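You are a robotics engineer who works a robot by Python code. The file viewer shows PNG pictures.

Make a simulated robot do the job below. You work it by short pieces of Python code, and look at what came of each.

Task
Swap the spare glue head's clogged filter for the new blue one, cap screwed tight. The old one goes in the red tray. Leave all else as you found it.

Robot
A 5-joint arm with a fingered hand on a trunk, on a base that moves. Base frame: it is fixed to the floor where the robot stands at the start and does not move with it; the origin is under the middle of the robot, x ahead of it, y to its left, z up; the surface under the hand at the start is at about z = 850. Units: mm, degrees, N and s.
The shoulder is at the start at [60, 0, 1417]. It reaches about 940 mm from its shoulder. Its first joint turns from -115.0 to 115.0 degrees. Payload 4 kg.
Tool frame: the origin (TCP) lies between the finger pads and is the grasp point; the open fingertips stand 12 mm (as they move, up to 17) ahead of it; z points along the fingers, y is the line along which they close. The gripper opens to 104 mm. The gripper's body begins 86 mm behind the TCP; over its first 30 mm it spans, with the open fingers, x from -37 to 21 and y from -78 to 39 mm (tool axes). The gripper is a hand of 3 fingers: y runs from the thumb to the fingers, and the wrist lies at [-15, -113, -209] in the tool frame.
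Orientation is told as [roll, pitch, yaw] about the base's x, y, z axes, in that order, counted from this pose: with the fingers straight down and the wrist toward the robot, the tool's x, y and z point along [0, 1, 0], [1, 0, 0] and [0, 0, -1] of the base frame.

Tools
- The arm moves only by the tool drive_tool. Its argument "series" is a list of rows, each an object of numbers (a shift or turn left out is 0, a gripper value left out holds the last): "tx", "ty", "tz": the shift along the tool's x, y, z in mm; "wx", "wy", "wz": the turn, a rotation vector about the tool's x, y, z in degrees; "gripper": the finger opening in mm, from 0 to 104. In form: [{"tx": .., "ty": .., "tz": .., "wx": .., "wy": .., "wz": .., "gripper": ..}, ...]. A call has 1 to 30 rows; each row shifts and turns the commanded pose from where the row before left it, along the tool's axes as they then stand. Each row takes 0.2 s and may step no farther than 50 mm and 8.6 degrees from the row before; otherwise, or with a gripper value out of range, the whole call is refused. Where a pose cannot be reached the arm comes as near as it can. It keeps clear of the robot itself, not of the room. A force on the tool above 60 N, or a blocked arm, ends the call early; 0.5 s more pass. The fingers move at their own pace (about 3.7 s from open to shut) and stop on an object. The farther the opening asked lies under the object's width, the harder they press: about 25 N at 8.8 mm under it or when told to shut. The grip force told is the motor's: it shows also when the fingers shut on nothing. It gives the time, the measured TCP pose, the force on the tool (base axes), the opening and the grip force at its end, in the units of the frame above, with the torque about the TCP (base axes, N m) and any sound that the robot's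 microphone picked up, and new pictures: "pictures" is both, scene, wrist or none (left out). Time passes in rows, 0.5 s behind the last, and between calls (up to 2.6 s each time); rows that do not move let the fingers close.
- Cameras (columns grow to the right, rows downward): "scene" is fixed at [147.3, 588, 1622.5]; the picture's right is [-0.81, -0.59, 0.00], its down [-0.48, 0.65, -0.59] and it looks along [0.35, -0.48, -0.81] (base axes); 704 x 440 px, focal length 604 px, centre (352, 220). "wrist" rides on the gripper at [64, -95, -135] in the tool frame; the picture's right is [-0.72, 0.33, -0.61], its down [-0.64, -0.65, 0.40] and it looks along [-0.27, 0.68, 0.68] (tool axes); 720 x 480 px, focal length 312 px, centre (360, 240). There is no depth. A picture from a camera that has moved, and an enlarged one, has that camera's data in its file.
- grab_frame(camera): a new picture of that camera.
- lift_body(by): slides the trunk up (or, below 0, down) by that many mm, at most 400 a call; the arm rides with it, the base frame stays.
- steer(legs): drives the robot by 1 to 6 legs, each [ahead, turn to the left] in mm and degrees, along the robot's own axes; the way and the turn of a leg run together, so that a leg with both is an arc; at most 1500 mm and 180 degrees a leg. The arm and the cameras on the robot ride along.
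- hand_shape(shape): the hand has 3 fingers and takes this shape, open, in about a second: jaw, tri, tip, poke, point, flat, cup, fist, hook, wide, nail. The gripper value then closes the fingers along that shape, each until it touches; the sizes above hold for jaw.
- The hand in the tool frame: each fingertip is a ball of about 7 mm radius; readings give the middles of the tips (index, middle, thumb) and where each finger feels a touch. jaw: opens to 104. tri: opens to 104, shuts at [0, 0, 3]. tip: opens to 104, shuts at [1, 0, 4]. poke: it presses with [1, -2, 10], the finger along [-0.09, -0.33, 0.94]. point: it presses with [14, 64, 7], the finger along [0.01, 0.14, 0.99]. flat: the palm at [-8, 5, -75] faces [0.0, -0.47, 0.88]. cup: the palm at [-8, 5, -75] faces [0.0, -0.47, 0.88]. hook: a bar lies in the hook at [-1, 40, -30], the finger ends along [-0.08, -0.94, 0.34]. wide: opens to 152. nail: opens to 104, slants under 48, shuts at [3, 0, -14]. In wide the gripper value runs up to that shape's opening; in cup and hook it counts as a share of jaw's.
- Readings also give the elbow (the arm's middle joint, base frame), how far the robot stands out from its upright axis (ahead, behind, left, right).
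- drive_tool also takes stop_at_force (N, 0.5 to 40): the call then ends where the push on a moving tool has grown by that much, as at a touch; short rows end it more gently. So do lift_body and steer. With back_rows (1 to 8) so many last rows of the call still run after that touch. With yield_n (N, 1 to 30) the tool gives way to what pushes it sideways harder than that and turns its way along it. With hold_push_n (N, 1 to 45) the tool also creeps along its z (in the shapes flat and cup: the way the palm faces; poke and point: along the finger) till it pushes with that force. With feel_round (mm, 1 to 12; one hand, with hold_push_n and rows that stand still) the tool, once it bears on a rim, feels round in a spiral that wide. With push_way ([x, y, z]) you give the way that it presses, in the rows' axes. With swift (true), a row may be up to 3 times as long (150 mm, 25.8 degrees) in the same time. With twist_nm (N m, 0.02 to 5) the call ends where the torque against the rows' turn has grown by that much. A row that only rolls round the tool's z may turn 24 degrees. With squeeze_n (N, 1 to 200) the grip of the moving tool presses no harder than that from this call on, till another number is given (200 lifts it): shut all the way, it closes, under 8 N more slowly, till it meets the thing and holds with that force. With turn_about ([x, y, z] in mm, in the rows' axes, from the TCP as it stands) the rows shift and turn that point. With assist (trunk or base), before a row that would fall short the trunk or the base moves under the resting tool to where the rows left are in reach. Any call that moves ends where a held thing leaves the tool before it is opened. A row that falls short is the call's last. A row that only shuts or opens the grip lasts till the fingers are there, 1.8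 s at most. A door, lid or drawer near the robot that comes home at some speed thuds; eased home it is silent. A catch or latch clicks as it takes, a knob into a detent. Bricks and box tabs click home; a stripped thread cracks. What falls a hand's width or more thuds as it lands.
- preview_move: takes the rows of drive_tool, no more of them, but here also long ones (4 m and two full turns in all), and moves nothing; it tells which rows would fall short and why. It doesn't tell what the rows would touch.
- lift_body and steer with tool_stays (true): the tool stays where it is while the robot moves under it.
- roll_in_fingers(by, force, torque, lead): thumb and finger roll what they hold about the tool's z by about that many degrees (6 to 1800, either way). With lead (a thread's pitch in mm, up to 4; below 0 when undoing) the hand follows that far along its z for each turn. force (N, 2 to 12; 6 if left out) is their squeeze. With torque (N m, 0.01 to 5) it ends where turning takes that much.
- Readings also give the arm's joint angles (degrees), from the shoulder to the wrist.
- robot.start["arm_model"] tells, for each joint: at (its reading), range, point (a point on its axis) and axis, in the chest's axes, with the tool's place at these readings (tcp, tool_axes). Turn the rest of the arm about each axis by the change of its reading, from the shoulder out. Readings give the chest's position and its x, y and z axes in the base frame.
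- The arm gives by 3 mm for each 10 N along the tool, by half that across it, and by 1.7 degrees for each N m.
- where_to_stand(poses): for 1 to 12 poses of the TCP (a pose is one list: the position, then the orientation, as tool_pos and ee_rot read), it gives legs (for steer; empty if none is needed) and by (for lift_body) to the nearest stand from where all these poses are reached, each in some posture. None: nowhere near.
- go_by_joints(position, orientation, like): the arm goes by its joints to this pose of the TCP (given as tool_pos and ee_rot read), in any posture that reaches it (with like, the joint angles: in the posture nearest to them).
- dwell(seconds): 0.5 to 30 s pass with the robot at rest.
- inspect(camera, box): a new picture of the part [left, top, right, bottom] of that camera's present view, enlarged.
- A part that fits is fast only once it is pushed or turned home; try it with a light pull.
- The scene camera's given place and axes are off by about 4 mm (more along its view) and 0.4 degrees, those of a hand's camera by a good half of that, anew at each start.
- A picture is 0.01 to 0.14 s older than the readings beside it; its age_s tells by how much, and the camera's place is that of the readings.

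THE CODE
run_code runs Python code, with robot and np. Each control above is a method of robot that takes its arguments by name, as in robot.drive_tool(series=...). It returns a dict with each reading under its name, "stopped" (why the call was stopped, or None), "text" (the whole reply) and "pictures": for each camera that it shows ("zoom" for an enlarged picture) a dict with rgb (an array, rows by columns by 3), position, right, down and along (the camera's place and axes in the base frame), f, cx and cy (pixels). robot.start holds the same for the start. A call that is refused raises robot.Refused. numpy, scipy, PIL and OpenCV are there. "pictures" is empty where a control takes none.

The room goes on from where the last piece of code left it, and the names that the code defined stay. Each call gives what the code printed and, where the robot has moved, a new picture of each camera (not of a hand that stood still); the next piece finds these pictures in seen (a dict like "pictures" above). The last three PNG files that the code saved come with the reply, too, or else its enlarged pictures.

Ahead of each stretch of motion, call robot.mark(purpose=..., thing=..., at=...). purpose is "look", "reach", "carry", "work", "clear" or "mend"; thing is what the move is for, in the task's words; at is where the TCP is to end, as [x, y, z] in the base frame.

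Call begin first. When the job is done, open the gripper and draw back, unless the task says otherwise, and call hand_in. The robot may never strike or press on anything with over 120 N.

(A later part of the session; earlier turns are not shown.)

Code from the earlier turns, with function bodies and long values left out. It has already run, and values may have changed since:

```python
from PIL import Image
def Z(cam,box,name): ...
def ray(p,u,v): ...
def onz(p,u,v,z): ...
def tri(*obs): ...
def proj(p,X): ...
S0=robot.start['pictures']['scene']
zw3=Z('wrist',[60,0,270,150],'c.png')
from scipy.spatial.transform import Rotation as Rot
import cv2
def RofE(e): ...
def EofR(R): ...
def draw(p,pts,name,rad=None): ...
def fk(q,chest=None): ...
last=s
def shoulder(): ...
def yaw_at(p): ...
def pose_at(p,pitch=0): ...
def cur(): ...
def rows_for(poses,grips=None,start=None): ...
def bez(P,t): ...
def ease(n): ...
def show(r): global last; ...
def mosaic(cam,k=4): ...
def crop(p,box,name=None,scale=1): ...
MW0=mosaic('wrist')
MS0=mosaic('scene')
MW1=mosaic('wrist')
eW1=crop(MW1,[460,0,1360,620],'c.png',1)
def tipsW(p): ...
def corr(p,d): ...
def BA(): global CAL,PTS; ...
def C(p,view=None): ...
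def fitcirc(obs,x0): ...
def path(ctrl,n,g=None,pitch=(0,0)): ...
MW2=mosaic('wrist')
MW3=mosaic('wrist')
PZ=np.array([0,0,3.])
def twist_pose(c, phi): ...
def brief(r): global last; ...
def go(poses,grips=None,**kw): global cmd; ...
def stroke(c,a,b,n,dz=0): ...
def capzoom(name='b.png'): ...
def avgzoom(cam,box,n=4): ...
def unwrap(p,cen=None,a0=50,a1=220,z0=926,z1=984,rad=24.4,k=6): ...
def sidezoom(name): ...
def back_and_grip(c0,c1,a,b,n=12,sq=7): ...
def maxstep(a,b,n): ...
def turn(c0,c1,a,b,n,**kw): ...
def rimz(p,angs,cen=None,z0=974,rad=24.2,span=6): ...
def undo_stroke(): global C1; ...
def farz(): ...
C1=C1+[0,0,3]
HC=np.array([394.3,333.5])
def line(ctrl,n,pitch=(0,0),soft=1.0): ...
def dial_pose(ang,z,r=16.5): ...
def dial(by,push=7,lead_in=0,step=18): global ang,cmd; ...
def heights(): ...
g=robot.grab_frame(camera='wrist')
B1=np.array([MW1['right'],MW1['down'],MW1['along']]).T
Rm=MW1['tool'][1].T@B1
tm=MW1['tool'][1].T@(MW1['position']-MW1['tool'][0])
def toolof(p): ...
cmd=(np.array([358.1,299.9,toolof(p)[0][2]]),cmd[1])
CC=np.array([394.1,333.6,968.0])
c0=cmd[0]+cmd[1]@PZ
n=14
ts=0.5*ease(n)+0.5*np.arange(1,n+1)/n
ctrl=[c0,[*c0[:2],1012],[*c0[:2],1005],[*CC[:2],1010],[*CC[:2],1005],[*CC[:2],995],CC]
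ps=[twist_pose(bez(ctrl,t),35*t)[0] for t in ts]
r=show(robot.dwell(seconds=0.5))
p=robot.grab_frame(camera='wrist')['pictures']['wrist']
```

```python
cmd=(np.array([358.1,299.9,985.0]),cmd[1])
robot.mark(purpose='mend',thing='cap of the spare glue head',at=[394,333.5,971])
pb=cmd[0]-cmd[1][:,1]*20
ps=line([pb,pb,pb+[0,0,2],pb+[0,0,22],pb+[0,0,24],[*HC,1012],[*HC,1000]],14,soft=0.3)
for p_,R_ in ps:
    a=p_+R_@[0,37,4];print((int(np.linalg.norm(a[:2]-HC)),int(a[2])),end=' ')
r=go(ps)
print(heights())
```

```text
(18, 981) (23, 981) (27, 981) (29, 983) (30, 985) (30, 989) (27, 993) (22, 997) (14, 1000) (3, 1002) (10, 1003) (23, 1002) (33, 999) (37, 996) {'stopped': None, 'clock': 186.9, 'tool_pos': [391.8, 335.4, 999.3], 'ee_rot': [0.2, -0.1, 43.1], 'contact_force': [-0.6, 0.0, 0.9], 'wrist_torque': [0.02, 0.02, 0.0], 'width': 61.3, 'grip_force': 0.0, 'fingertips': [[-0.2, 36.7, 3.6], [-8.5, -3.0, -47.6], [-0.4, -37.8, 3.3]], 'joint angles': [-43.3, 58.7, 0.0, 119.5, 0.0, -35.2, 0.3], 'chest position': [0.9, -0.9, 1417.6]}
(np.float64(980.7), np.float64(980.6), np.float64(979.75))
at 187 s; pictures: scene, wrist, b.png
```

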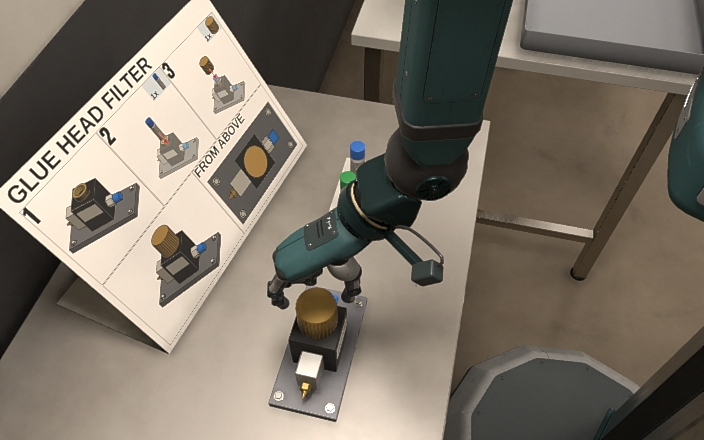

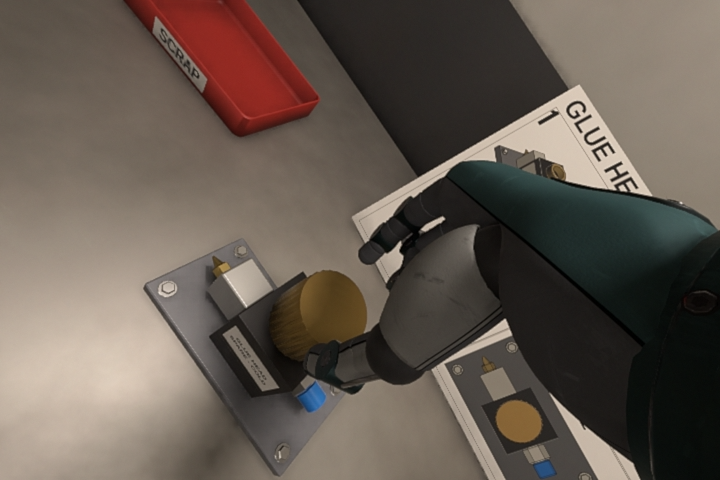

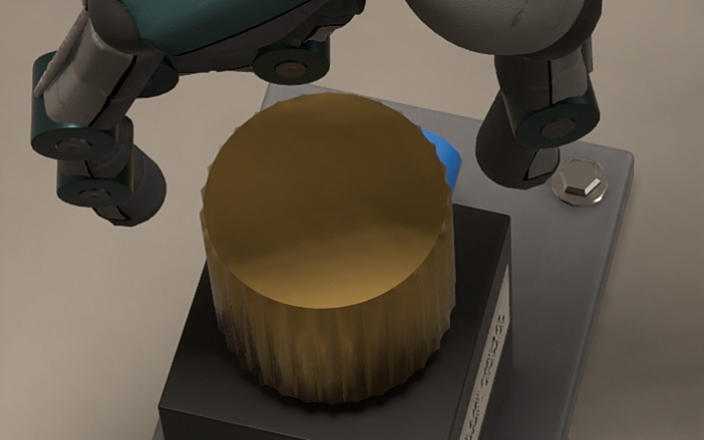

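```python
def autopts(M,names=('l1','l2','l3','l4','s1','s2','s3','s4','c0'),view=None):
    g=cv2.cvtColor(M['rgb'],cv2.COLOR_RGB2GRAY).astype(np.float32);gb=M['rgb'][...,2].astype(np.float32)
    out={}
    for n in names:
        uv=proj(C(M,view or 'w'),PTS[n])
        if not(40<uv[0]<g.shape[1]-40 and 40<uv[1]<g.shape[0]-40): continue
        c=np.array([[uv-.5]],np.float32);G=np.ascontiguousarray(gb if n[0]=='s' else g)
        for w in (22,9): c=cv2.cornerSubPix(G,c,(w,w),(-1,-1),(3,40,.01))
        if np.linalg.norm(c[0,0]+.5-uv)>1e-3: out[n]=c[0,0]+.5
    return out
MW4=mosaic('wrist');MW4['view']='w4'
A=autopts(MW4)
for n in A: print(n,(proj(C(MW4),PTS[n])-A[n]).round(1),end=' ')
print();print(toolof(MW4)[0],EofR(toolof(MW4)[1]),tm,Rm.T)
for M in (MW0,MW1,MW2,MW3,MW4): print(M['tool'][1].T@(M['position']-M['tool'][0]))
cW4=crop(MW4,[540,780,1740,1920],'a.png')
```

```text
l1 [ 4.8 -0.8] l2 [ 2.2 -3.3] l3 [ 3.4 -2.1] l4 [ 4.8 -2.5] s1 [9.1 8.3] s2 [5.4 7.4] s3 [6.9 5.3] s4 [8.2 7.5] c0 [-2.   7.4] 
[392.53338041 334.28455832 998.99631649] [ 0.12071793 -0.13134521 43.21928341] [  65.10796702  -93.34333085 -136.17718317] [[-0.72007197  0.32555067 -0.61276151]
 [-0.63922289 -0.65483415  0.40326182]
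 [-0.27000531  0.6819443   0.67960975]]
[  63.65870947  -95.07243597 -135.63370019]
[  65.10796702  -93.34333085 -136.17718317]
[  65.11752588  -94.33301609 -133.59446059]
[  65.18585249  -94.40603131 -133.59395902]
[  63.789631    -93.76692791 -135.74202078]
at 187 s; pictures: a.png
```

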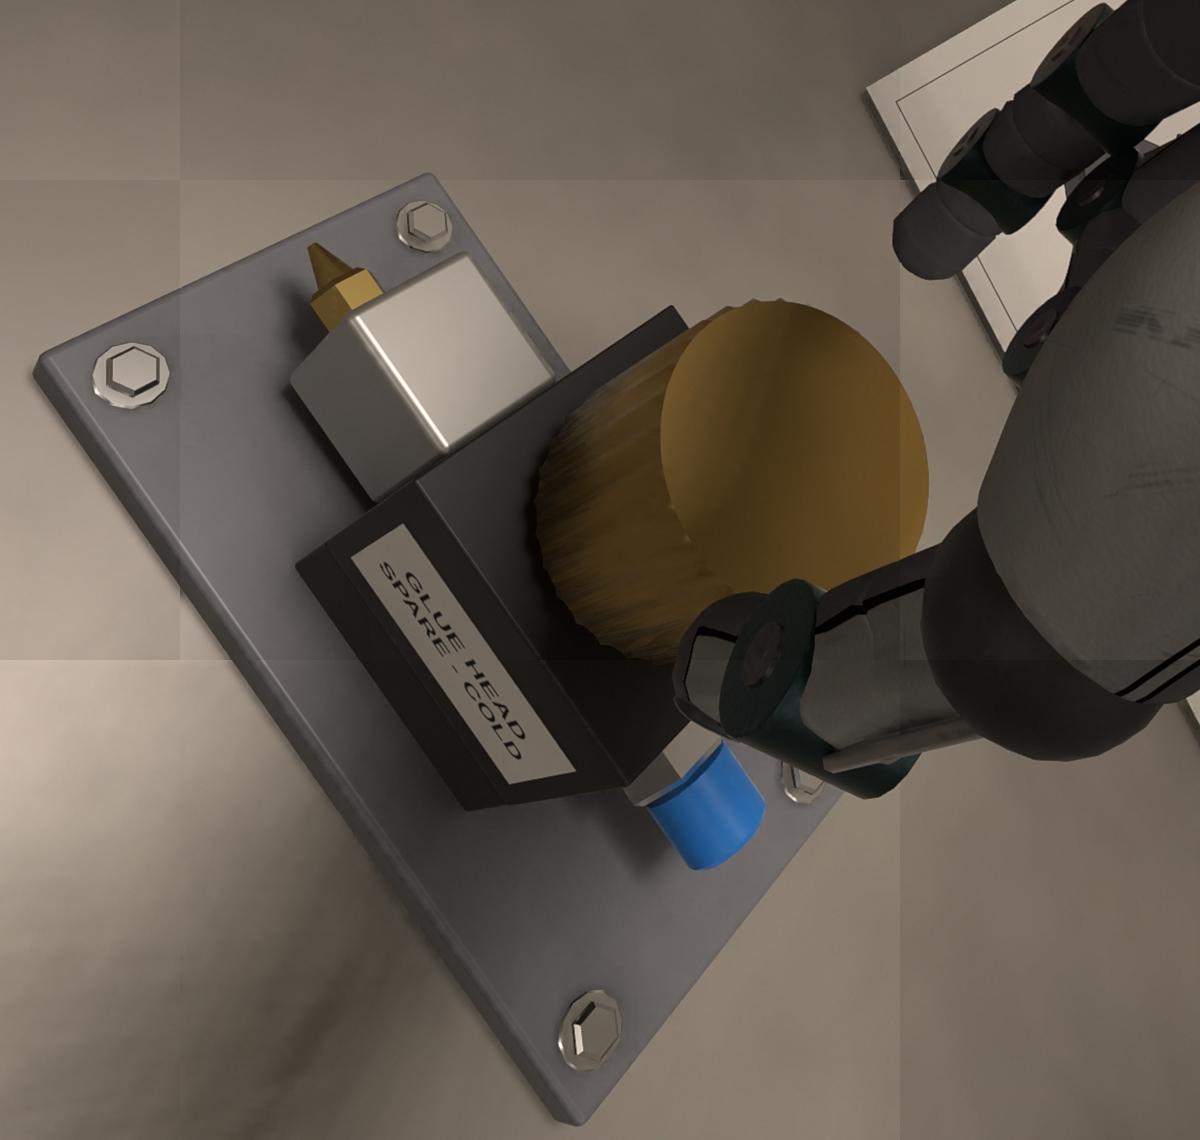

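```python
tm=np.array([64.2,-94.6,-135.2])
cmd=(np.array([392.5,335.3,999.6]),RofE([0.15,-0.05,43.1]))
def sync(k=0.35):
    global cmd
    p,R=cur();e=p-cmd[0]-np.array(last['contact_force'])*0.25
    w=Rot.from_matrix(R@cmd[1].T).as_rotvec()
    cmd=(cmd[0]+k*e,Rot.from_rotvec(k*w).as_matrix()@cmd[1])
CC=np.array([394.0,333.7,968.0])
robot.mark(purpose='work',thing='cap of the spare glue head',at=list(CC+[0,0,3]))
r=back_and_grip(cmd[0]+cmd[1]@PZ,CC,0,35,10);sync()
def half_and_pull():
    global C1
    C1=CC+[0,0,0.5]
    ps=[twist_pose(CC+(C1-CC)*t,35-35*t)[0] for t in (0.5*ease(10)+0.5*np.arange(1,11)/10)]
    ps+=[twist_pose(C1+[0,0,k],0)[0] for k in (1,2,3)];C1=C1+[0,0,3]
    return go(ps)
half_and_pull();sidezoom('a.png');print(heights())
```

```text
{'stopped': None, 'clock': 191.2, 'tool_pos': [395.7, 330.8, 970.0], 'ee_rot': [34.7, -0.2, 3.3], 'contact_force': [0.1, 1.4, -0.8], 'wrist_torque': [0.01, -0.03, 0.02], 'width': 42.5, 'grip_force': 7.4, 'fingertips': [[-0.3, 27.0, 4.3], [-9.1, -3.1, -56.0], [0.0, -30.7, 3.6]], 'touch': [[-0.4, 22.6, 4.6], None, [0.8, -25.1, 4.0]], 'joint angles': [-40.1, 71.7, 0.0, 119.9, 0.0, -60.6, 48.7], 'chest position': [0.9, -0.4, 1417.5]}
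{'stopped': None, 'clock': 194.1, 'tool_pos': [395.9, 333.2, 973.1], 'ee_rot': [-0.2, 0.1, 43.1], 'contact_force': [1.2, 2.7, -6.2], 'wrist_torque': [0.02, 0.0, 0.02], 'width': 42.3, 'grip_force': 7.0, 'fingertips': [[-0.2, 27.6, 4.1], [-9.5, -2.5, -58.1], [0.4, -29.6, 2.1]], 'touch': [[0.6, 24.1, 3.9], None, [1.5, -23.5, 2.9]], 'joint angles': [-42.8, 63.2, 0.0, 116.5, 0.0, -36.5, -0.3], 'chest position': [1.1, -0.4, 1416.9]}
(np.float64(980.82), np.float64(979.6), np.float64(980.05))
at 194 s; pictures: scene, wrist, a.png, b.png
```

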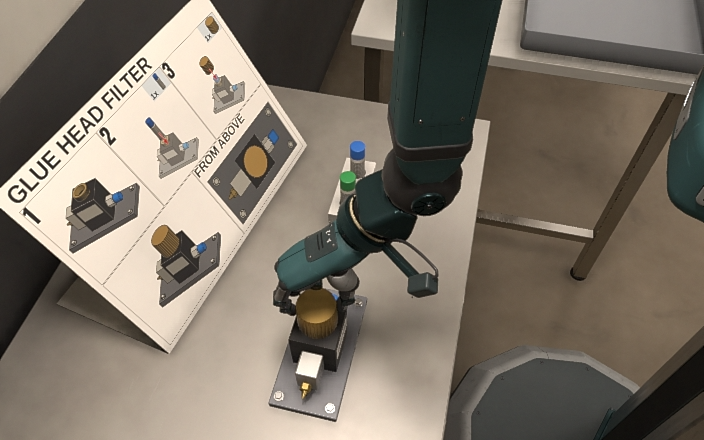

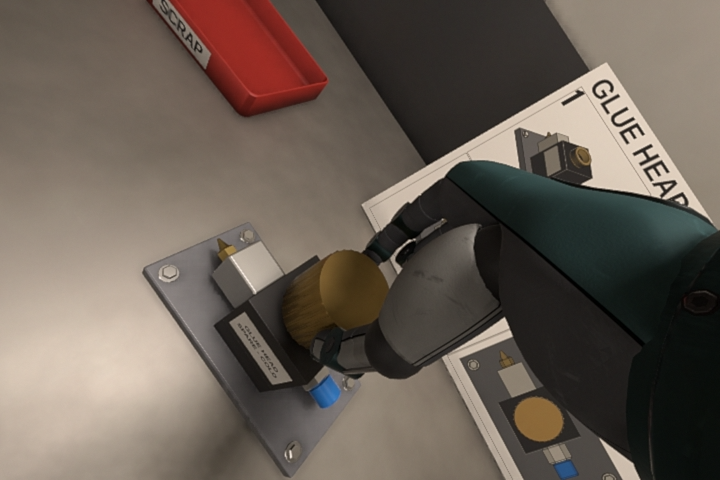

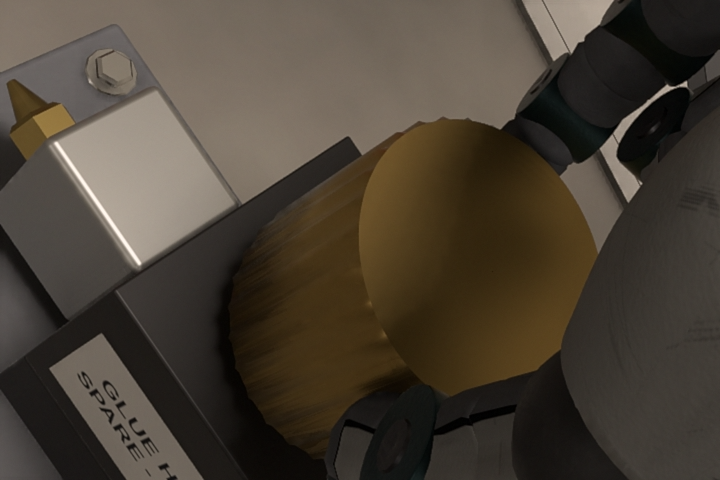

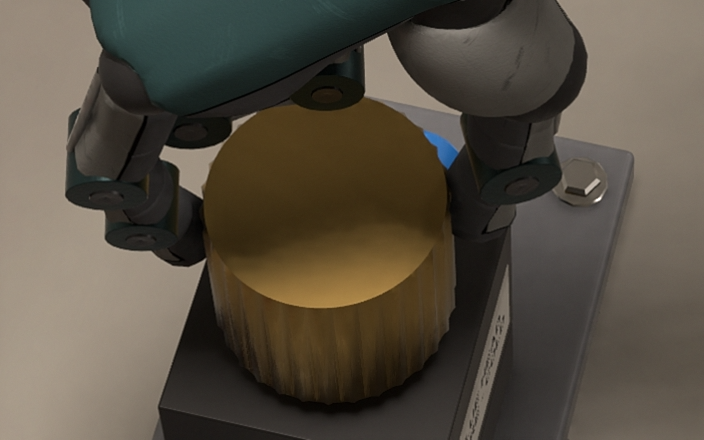

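```python
cmd=(cmd[0]+[1.5,-0.9,0.5],cmd[1])
CC=np.array([393.8,333.8,968.0])
r=turn(cmd[0]+cmd[1]@PZ,CC+[0,0,3],0,-35,10);C1=CC+[0,0,3];sync()
def farz():
    K=capzoom('b.png');return rimz(K,np.arange(-60,-20,2),z0=982),rimz(K,np.arange(-10,20,2),z0=982)
h=farz();print(h)
ok=980.85<h[0]<981.1
def more(n):
    global CC,C1,h
    for i in range(n):
        CC=CC+[0,0,0.3]
        r=back_and_grip(C1,CC,-35,35,19);sync()
        if r['stopped']: break
        C1=CC+[0,0,2.0];r=turn(CC,C1,35,-35,19);sync()
        h2=farz();print(h2);d=h2[0]-h[0];d2=h2[1]-h[1];h=h2
        if r['stopped'] or not(0.22<d<0.42) or not(0.1<d2<0.55): break
if ok: more(2)
sidezoom('a.png')
```

```text
{'stopped': None, 'clock': 196.3, 'tool_pos': [391.6, 332.4, 972.0], 'ee_rot': [-35.2, 0.1, 84.6], 'contact_force': [2.4, 1.6, 1.2], 'wrist_torque': [0.06, -0.02, -0.06], 'width': 42.0, 'grip_force': 7.2, 'fingertips': [[-0.2, 27.6, 4.1], [-9.5, -2.5, -58.1], [-1.9, -28.8, 3.1]], 'touch': [[0.2, 24.0, 4.1], None, [-1.8, -24.3, 3.0]], 'joint angles': [-47.2, 68.1, 0.0, 120.2, 0.0, -57.4, -49.5], 'chest position': [0.6, -0.8, 1417.0]}
(np.float64(979.55), np.float64(977.1))
at 196 s; pictures: scene, wrist, b.png, a.png
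```

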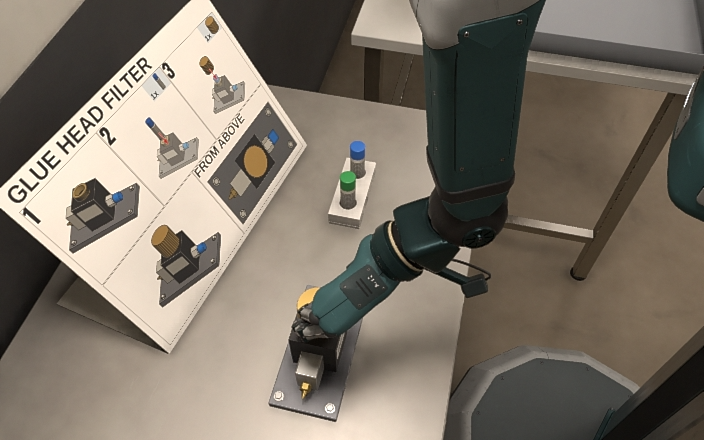

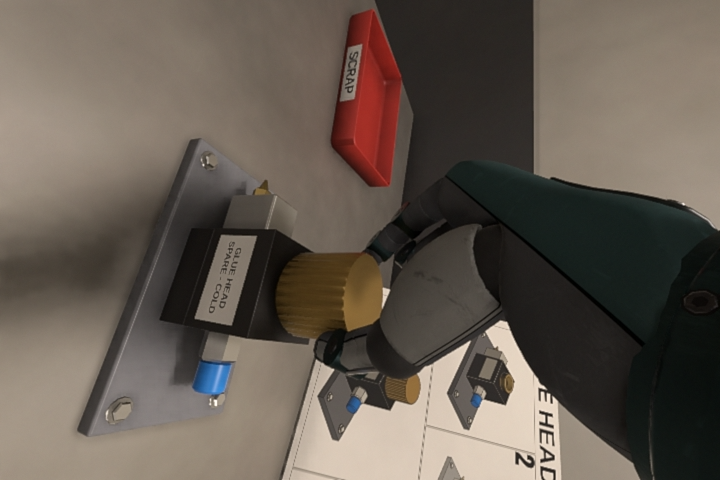

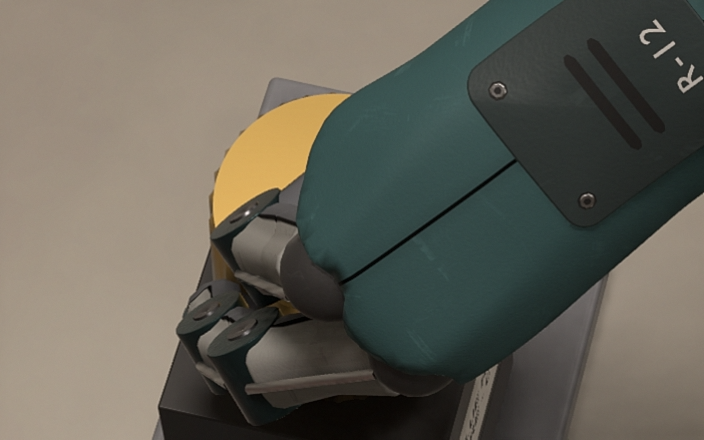

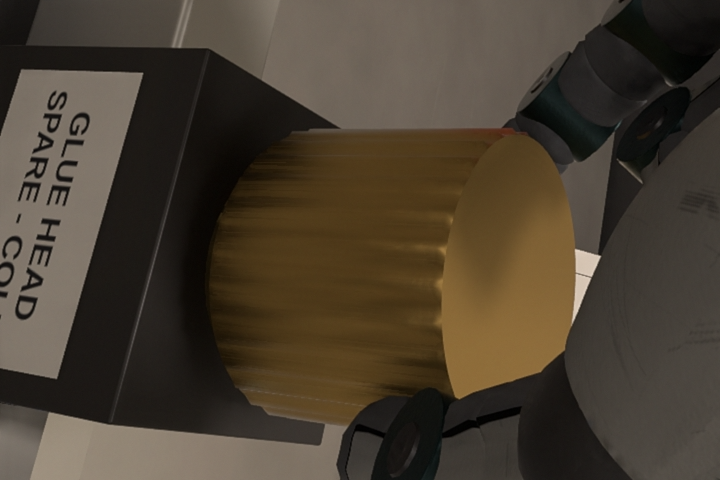

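```python
CC=np.array([393.9,333.9,968.0])
robot.mark(purpose='reach',thing='cap of the spare glue head',at=list(CC+[0,0,3]))
r=back_and_grip(C1,CC,-35,0,10,sq=9);sync()
sidezoom('a.png');print(heights())
```

```text
{'stopped': None, 'clock': 200.7, 'tool_pos': [394.6, 333.7, 970.4], 'ee_rot': [-0.2, 0.1, 43.3], 'contact_force': [-0.4, 0.5, 0.1], 'wrist_torque': [0.01, -0.02, -0.01], 'width': 44.7, 'grip_force': 8.6, 'fingertips': [[-0.2, 27.6, 4.1], [-8.7, -3.5, -52.9], [0.7, -30.8, 2.9]], 'touch': [[0.2, 24.1, 4.3], None, [1.0, -25.3, 3.1]], 'joint angles': [-43.0, 63.5, 0.0, 116.2, 0.0, -36.7, -0.3], 'chest position': [0.6, -0.9, 1417.0]}
(np.float64(981.2), np.float64(984.55), np.float64(981.8))
at 201 s; pictures: scene, wrist, a.png, b.png
```

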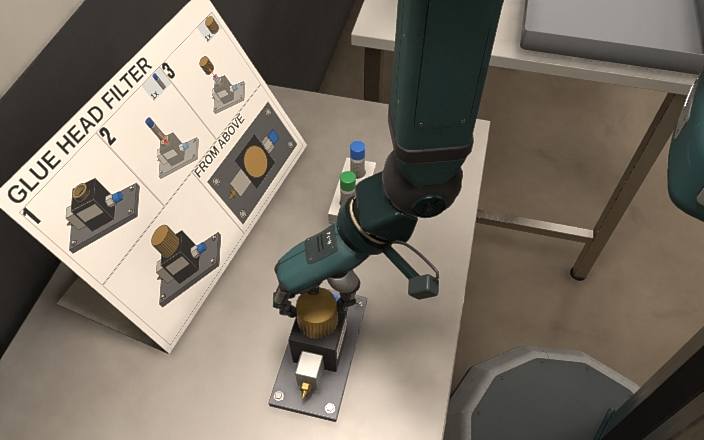

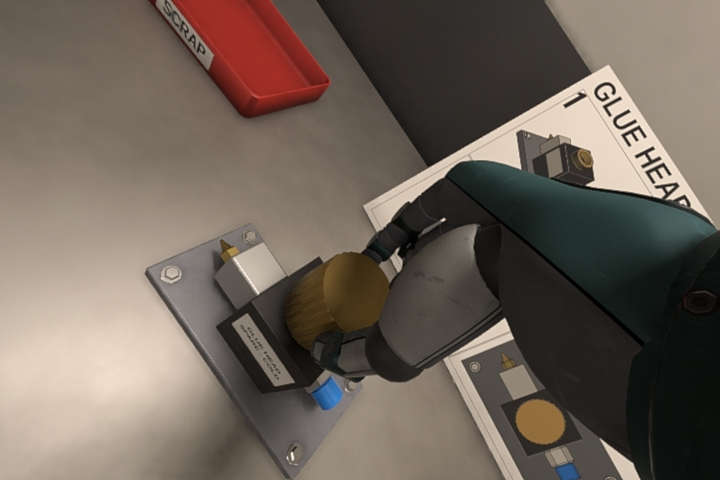

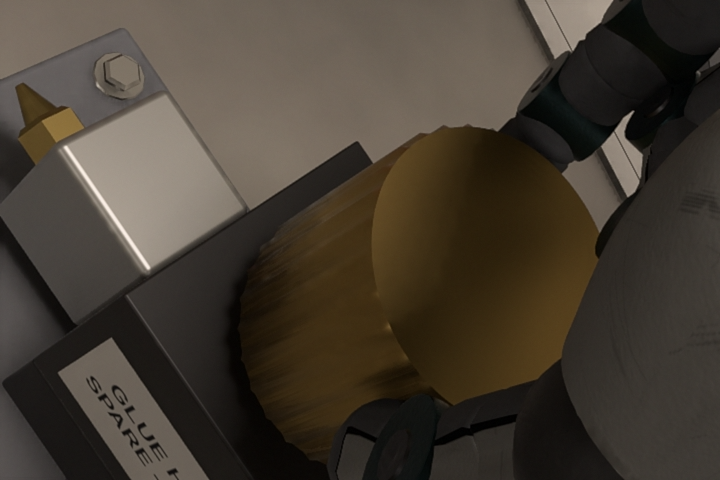

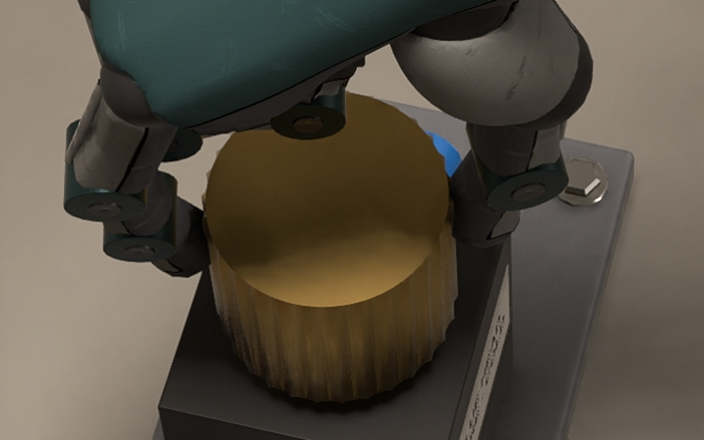

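```python
CAPGRIP=cmd[0].copy();print(CAPGRIP)
REF_ON=mosaic('wrist');REF_ON['view']='w5'
SPOT=np.array([425.,180.])
robot.mark(purpose='carry',thing='cap of the spare glue head',at=[*SPOT,882])
r=go(line([cmd[0]+[0,0,48]],8),stop_at_force=7);sync()
Z('wrist',[170,200,410,400],'a.png');K=Z('scene',[250,240,390,380],'b.png')
```

```text
[394.18    333.78625 970.78125]
{'stopped': None, 'clock': 203.4, 'tool_pos': [393.3, 333.5, 1018.6], 'ee_rot': [-0.1, 0.1, 43.4], 'contact_force': [0.0, -0.1, -2.6], 'wrist_torque': [-0.01, -0.01, 0.02], 'width': 43.4, 'grip_force': 9.0, 'fingertips': [[-0.2, 27.6, 4.1], [-9.3, -1.8, -59.2], [0.7, -30.8, 2.9]], 'touch': [[-1.3, 23.9, 4.1], None, [0.6, -25.6, 3.3]], 'joint angles': [-43.2, 55.3, 0.0, 121.3, 0.0, -33.5, -0.2], 'chest position': [0.8, -0.8, 1417.0]}
at 203 s; pictures: scene, wrist, a.png, b.png
```

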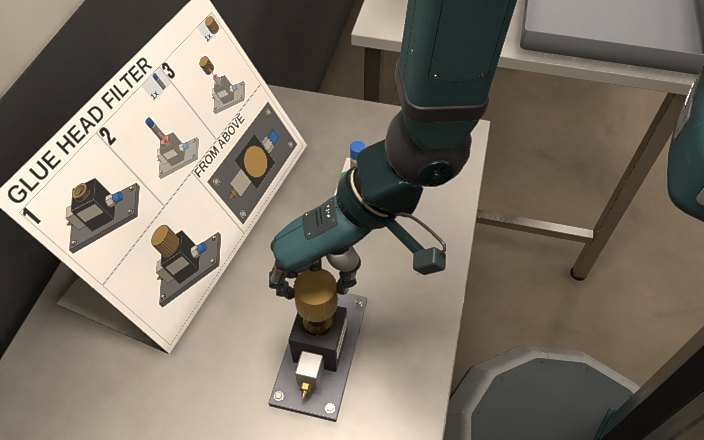

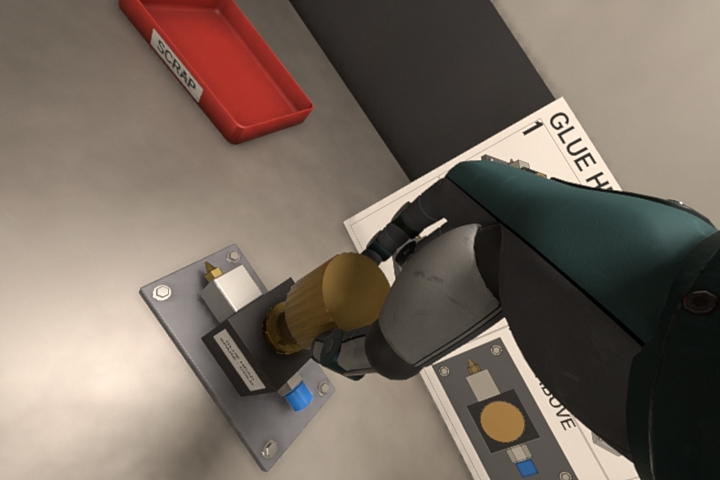

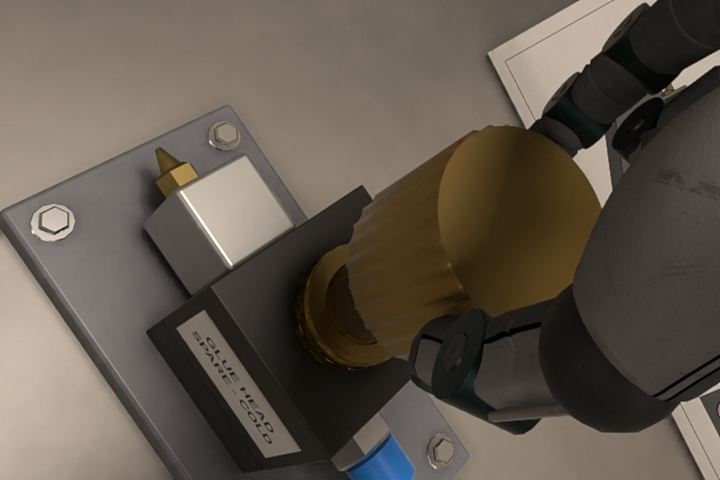

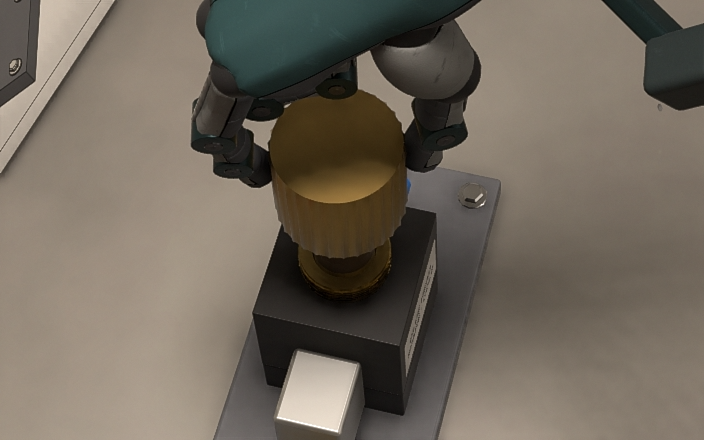

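```python
S0['view']='s'
print([onz(C(S0),u,v,850).round() for u,v in [(328,224),(360,229),(375,168)]])
SPOT=np.array([415.,172.])
robot.mark(purpose='carry',thing='cap of the spare glue head',at=[*SPOT,882])
ps=line([[400,280,1025],[*SPOT,1020],[*SPOT,960],[*SPOT,892]],15)
print([p[0].round().tolist() for p in ps])
r=go(ps);sync()
MW6=mosaic('wrist');MW6['view']='w6';MS6=mosaic('scene');MS6['view']='s'
r=go(line([[*SPOT,878]],8,soft=0),stop_at_force=4)
Z('wrist',[170,200,410,400],'a.png');K=Z('scene',[280,160,420,380],'b.png')
```

```text
[array([519., 158., 850.]), array([472., 136., 850.]), array([527.,  17., 850.])]
[[394.0, 331.0, 1019.0], [395.0, 323.0, 1020.0], [397.0, 309.0, 1021.0], [399.0, 289.0, 1020.0], [402.0, 266.0, 1018.0], [406.0, 242.0, 1013.0], [409.0, 219.0, 1004.0], [411.0, 200.0, 991.0], [413.0, 187.0, 975.0], [414.0, 178.0, 956.0], [415.0, 174.0, 937.0], [415.0, 172.0, 920.0], [415.0, 172.0, 905.0], [415.0, 172.0, 895.0], [415.0, 172.0, 892.0]]
{'stopped': None, 'clock': 206.7, 'tool_pos': [414.2, 171.2, 891.7], 'ee_rot': [-0.2, 0.0, 23.7], 'contact_force': [0.1, -0.4, -3.5], 'wrist_torque': [0.01, -0.04, 0.01], 'width': 43.4, 'grip_force': 9.0, 'fingertips': [[-0.2, 27.6, 4.1], [-9.3, -1.8, -59.2], [0.7, -30.8, 2.9]], 'touch': [[-1.3, 24.2, 3.7], None, [1.1, -25.3, 3.2]], 'joint angles': [-23.6, 77.6, 0.0, 117.8, 0.0, -52.4, -0.2], 'chest position': [0.8, -0.9, 1417.0]}
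{'stopped': "stopped in row 7: the force on the tool changed by as much as was asked; the commanded pose now lies on the row's line, as far along as the tool got", 'clock': 208.6, 'tool_pos': [415.8, 171.6, 883.7], 'ee_rot': [-0.2, 0.0, 23.7], 'contact_force': [-0.5, -0.5, -1.4], 'wrist_torque': [-0.02, 0.0, 0.0], 'width': 43.6, 'grip_force': 8.5, 'fingertips': [[-0.2, 27.6, 4.1], [-9.3, -1.8, -59.2], [0.7, -30.8, 2.9]], 'touch': [[-1.4, 24.2, 3.3], None, [0.9, -24.9, 2.9]], 'joint angles': [-23.7, 79.1, 0.0, 116.5, 0.0, -52.5, -0.1], 'chest position': [-0.4, -0.1, 1417.3], 'stopped in row 7': "the force on the tool changed by as much as was asked; the commanded pose now lies on the row's line, as far along as the tool got"}
at 209 s; pictures: scene, wrist, a.png, b.png
```

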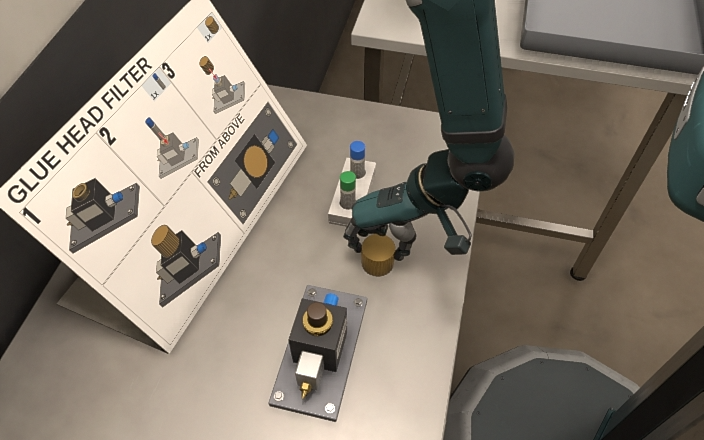

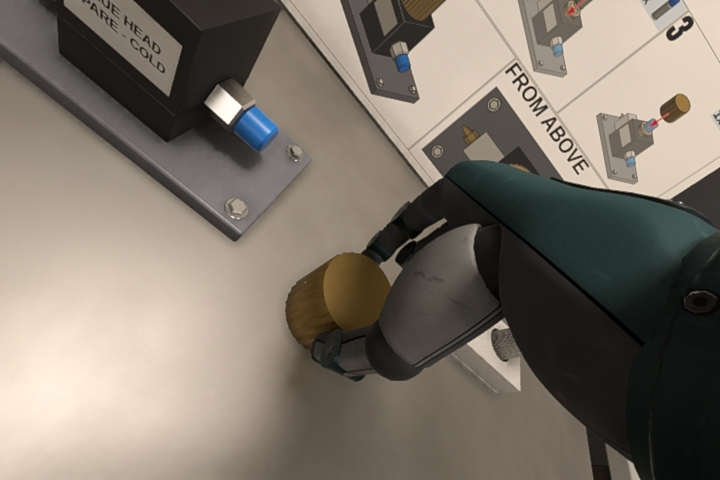

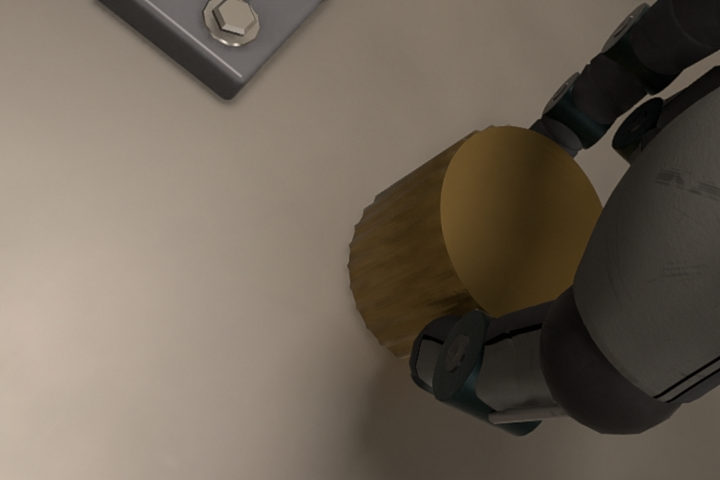

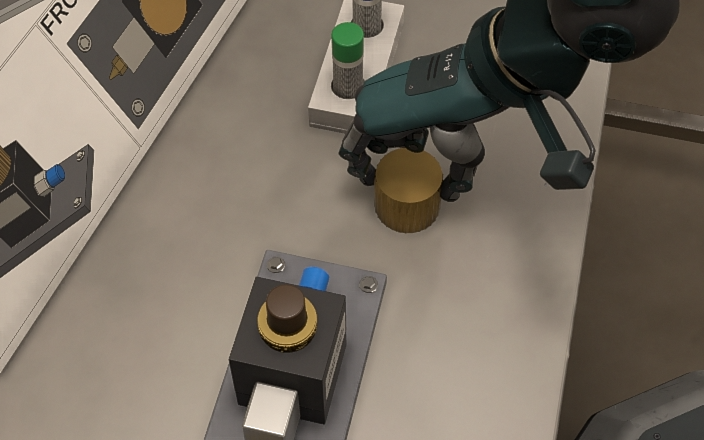

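```python
CAPDOWN=cur()[0]
KF0=capzoom('a.png')
im=cv2.resize(KF0['rgb'][120:420,190:470],None,fx=3,fy=3,interpolation=cv2.INTER_CUBIC)
kf=crop(KF0,[190,120,470,420],None,3)
def circ(c,z,r,n=48): 
    a=np.linspace(0,2*np.pi,n);return np.stack([c[0]+r*np.cos(a),c[1]+r*np.sin(a),np.full(n,z)],-1)
def overlay(p,curves,name,cal=True):
    im=p['rgb'].copy();q=C(p) if cal else p
    for X in curves:
        for u,v in proj(q,X): cv2.circle(im,(int(u*16-8),int(v*16-8)),16,(0,255,0),-1,cv2.LINE_AA,4)
    Image.fromarray(im).save(name)
overlay(kf,[circ(HC,944,18),circ(HC,944,13),circ(HC,968,11.5)],'a.png')
zb=crop(MS0,[1280,520,1560,940],None,2.5);zb['view']='s'
Image.fromarray(zb['rgb']).save('b.png')
wb=crop(MW0,[1680,1360,2100,1740],'c.png',2.5)
```

```text
at 209 s; pictures: a.png, b.png, c.png
```

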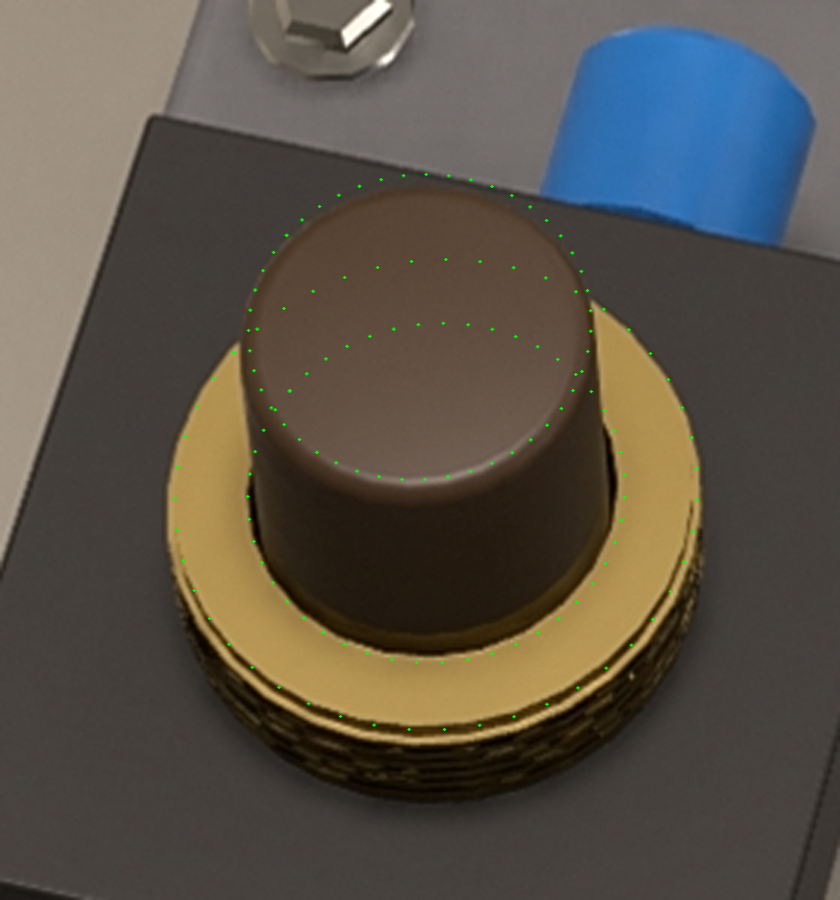

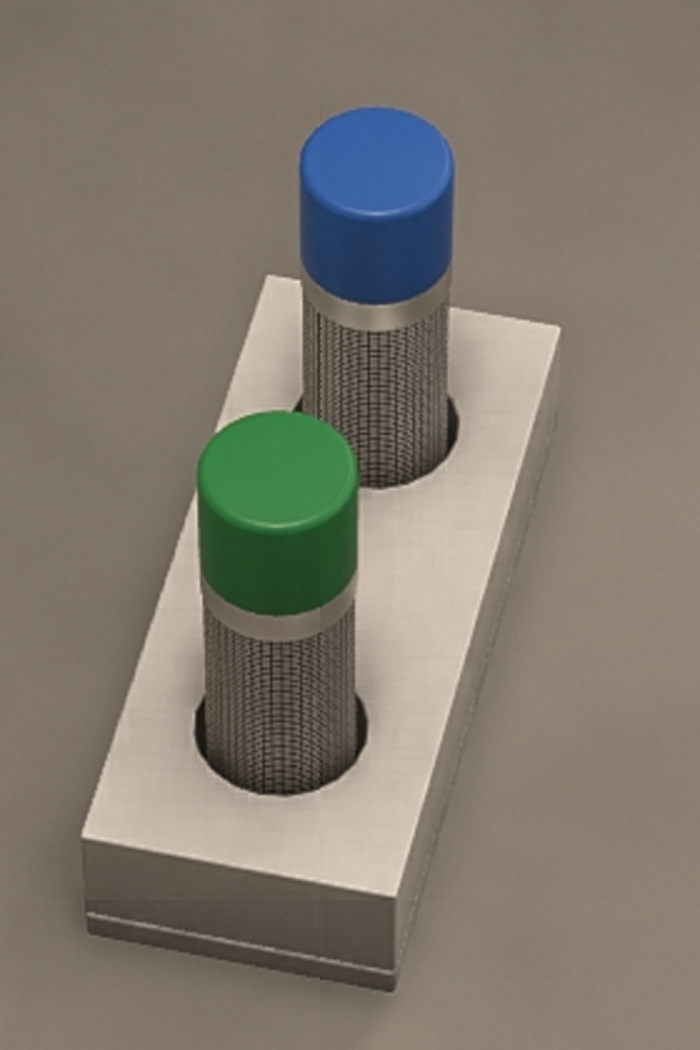

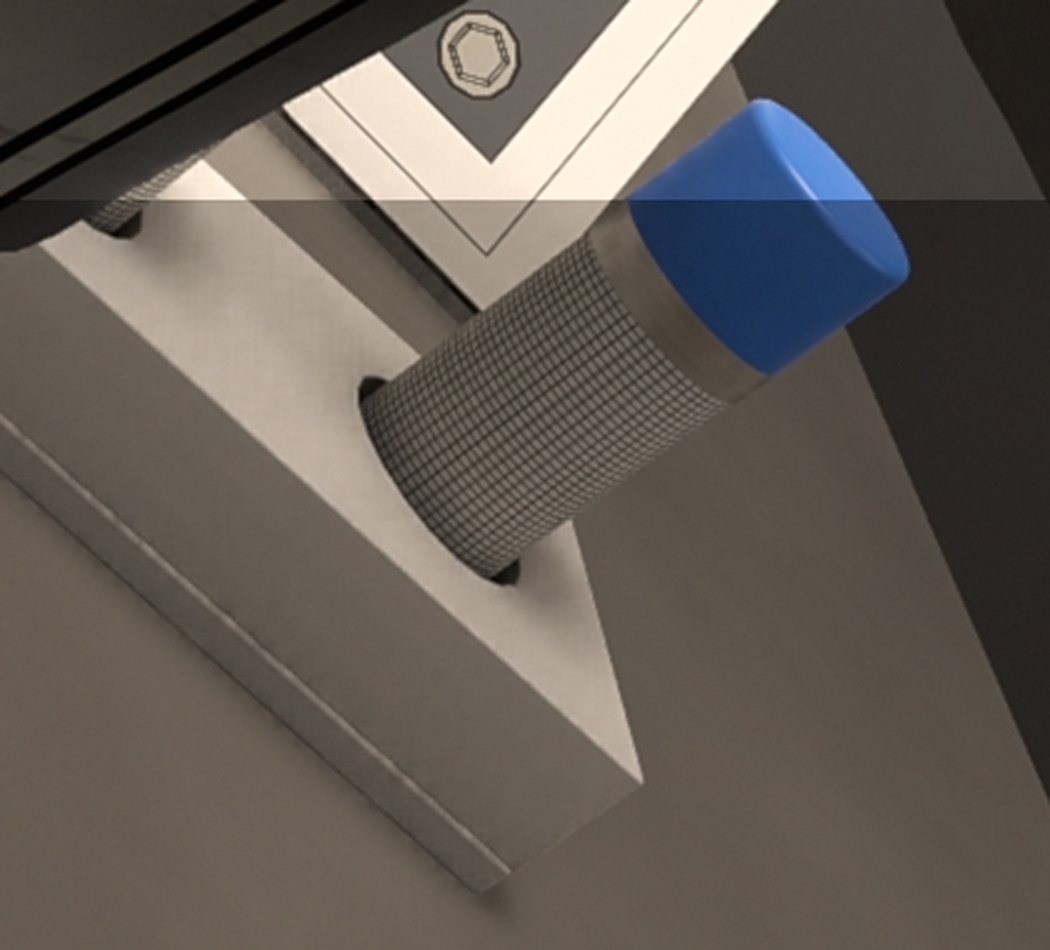

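```python
print('tray',tri((C(zw3),497,358),(C(eW1),540,489)),tri((C(zw3),619,373),(C(eW1),814,410)),onz(C(zw3),115,32,881).round(),onz(C(zw3),328,118,881).round())
print('blue',tri((C(zb),378,163),(C(wb),838,187)),'block',tri((C(zb),561,326),(C(wb),643,783)))
robot.mark(purpose='clear',thing='cap of the spare glue head',at=[*SPOT,930])
r=go([cmd],[60])
robot.mark(purpose='reach',thing='old clogged filter',at=[*HC,960])
p0=cmd[0]
ps=line([[*p0[:2],950],[*p0[:2],1010],[*HC,1015],[*HC,990]],14)
print([p[0].round().tolist() for p in ps])
r=go(ps,[None]*5+[52,46,40,36]+[None]*5);sync(0.6)
MW7=mosaic('wrist');MW7['view']='w7'
cW7=crop(MW7,[540,780,1740,1920],'a.png');print(toolof(MW7)[0])
```

```text
tray (array([424.7, 562.1, 883.9]), [0.2, 0.2]) (array([540.9, 628.9, 882.8]), [0.2, 0.2]) [332. 739. 881.] [448. 808. 881.]
blue (array([531. ,  62.2, 939.1]), [0.4, 0.4]) block (array([519.4,  26.6, 877.1]), [0.0, 0.0])
{'stopped': None, 'clock': 209.8, 'tool_pos': [415.9, 171.8, 883.5], 'ee_rot': [-0.2, 0.0, 23.7], 'contact_force': [-0.8, 0.2, -0.3], 'mean force': [-0.04, -0.07, -0.38], 'wrist_torque': [0.03, 0.05, -0.01], 'width': 59.9, 'grip_force': 0.1, 'fingertips': [[-0.4, 36.8, 3.7], [-9.0, -4.5, -47.7], [0.0, -38.1, 2.6]], 'joint angles': [-23.7, 79.2, 0.0, 116.4, 0.0, -52.6, -0.1], 'chest position': [-0.4, -0.1, 1417.4]}
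[[416.0, 172.0, 888.0], [416.0, 172.0, 898.0], [416.0, 173.0, 914.0], [415.0, 176.0, 933.0], [414.0, 184.0, 954.0], [412.0, 199.0, 972.0], [409.0, 222.0, 987.0], [405.0, 250.0, 997.0], [401.0, 280.0, 1002.0], [398.0, 305.0, 1002.0], [396.0, 322.0, 999.0], [395.0, 331.0, 995.0], [394.0, 333.0, 991.0], [394.0, 334.0, 990.0]]
{'stopped': None, 'clock': 213.0, 'tool_pos': [392.6, 334.0, 989.4], 'ee_rot': [0.0, 0.1, 43.1], 'contact_force': [0.7, 0.0, -0.7], 'wrist_torque': [-0.02, -0.01, 0.02], 'width': 37.5, 'grip_force': 0.0, 'fingertips': [[0.7, 25.2, 3.7], [-9.4, -4.2, -46.4], [0.0, -25.5, 2.2]], 'joint angles': [-43.2, 60.3, 0.0, 118.4, 0.0, -35.6, 0.1], 'chest position': [-0.5, -0.0, 1417.4]}
[394.27509959 333.18330888 988.54683652]
at 213 s; pictures: scene, wrist, a.png
```

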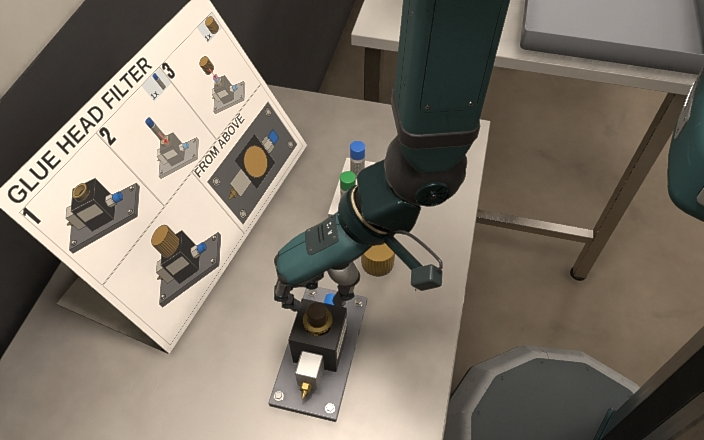

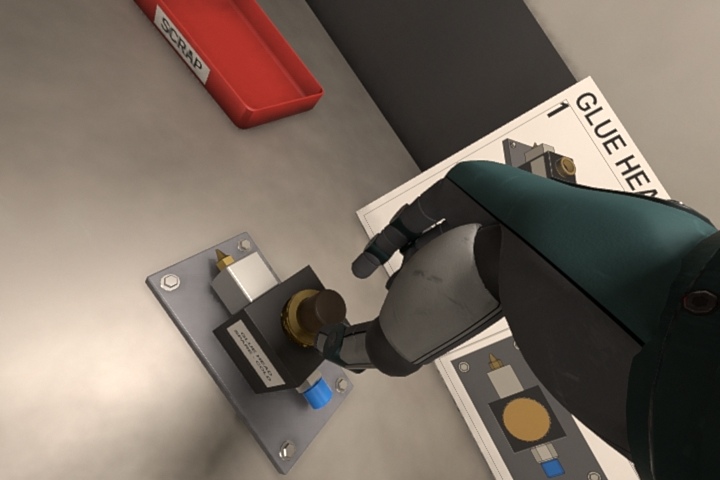

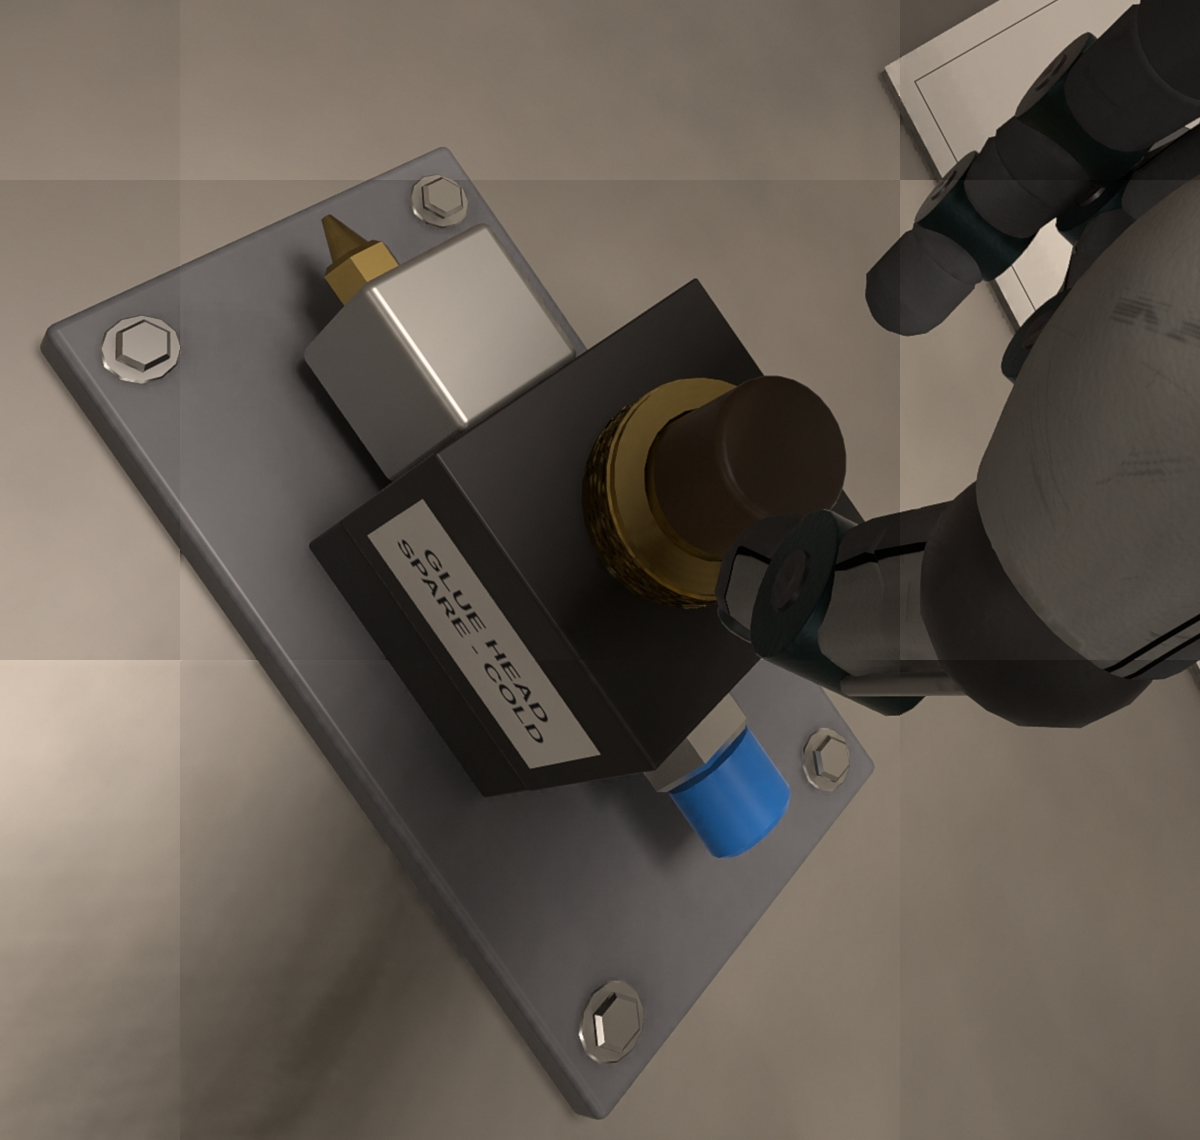

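```python
ps=line([[*HC,961.5]],5)
r=go(ps+[ps[-1]],[None]*5+[13],squeeze_n=9);sync()
MW8=mosaic('wrist');MW8['view']='w8'
crop(MW8,[800,800,1800,1700],'a.png');print(toolof(MW8)[0],cmd[0])
OLDGRIP=cmd[0].copy()
robot.mark(purpose='carry',thing='old clogged filter',at=[450,630,932])
if r['grip_force']>6 and r['width']>15:
    r=go(line([cmd[0]+[0,0,72]],12,soft=0.4),stop_at_force=8);sync()
MW9=mosaic('wrist');MW9['view']='w9'
cW9=crop(MW9,[700,900,1700,1800],'b.png');print(toolof(MW9)[0],cmd[0])
KF1=Z('scene',[250,240,390,350],'c.png');KF1['view']='s'
```

```text
{'stopped': None, 'clock': 215.6, 'tool_pos': [394.5, 333.8, 960.3], 'ee_rot': [0.0, -0.3, 43.1], 'contact_force': [0.1, -0.4, 0.1], 'wrist_torque': [-0.01, 0.02, 0.0], 'width': 23.3, 'grip_force': 9.2, 'fingertips': [[0.8, 16.3, 3.0], [-9.0, -4.1, -53.2], [0.3, -17.6, 1.7]], 'touch': [[2.5, 11.4, 2.7], None, [-1.0, -13.1, 1.6]], 'joint angles': [-43.1, 65.4, 0.0, 115.2, 0.0, -37.9, 0.0], 'chest position': [-0.4, -0.0, 1417.4]}
[394.92324813 333.30535923 960.42162076] [394.36125 333.64    961.07125]
{'stopped': None, 'clock': 219.0, 'tool_pos': [394.2, 334.3, 1033.9], 'ee_rot': [0.1, 0.2, 43.0], 'contact_force': [-0.4, 0.1, -0.6], 'wrist_torque': [0.02, 0.01, 0.0], 'width': 22.4, 'grip_force': 9.1, 'fingertips': [[0.8, 16.3, 3.0], [-8.9, -2.5, -58.4], [0.1, -17.6, 3.0]], 'touch': [[2.5, 10.9, 3.0], None, [1.0, -11.9, 1.7]], 'joint angles': [-43.0, 52.6, 0.0, 122.6, 0.0, -32.0, 0.0], 'chest position': [-0.4, -0.0, 1417.4]}
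[ 395.27131275  333.9876921  1034.61837231] [ 394.3398125  333.86225   1033.4138125]
at 219 s; pictures: scene, wrist, a.png, b.png, c.png
```

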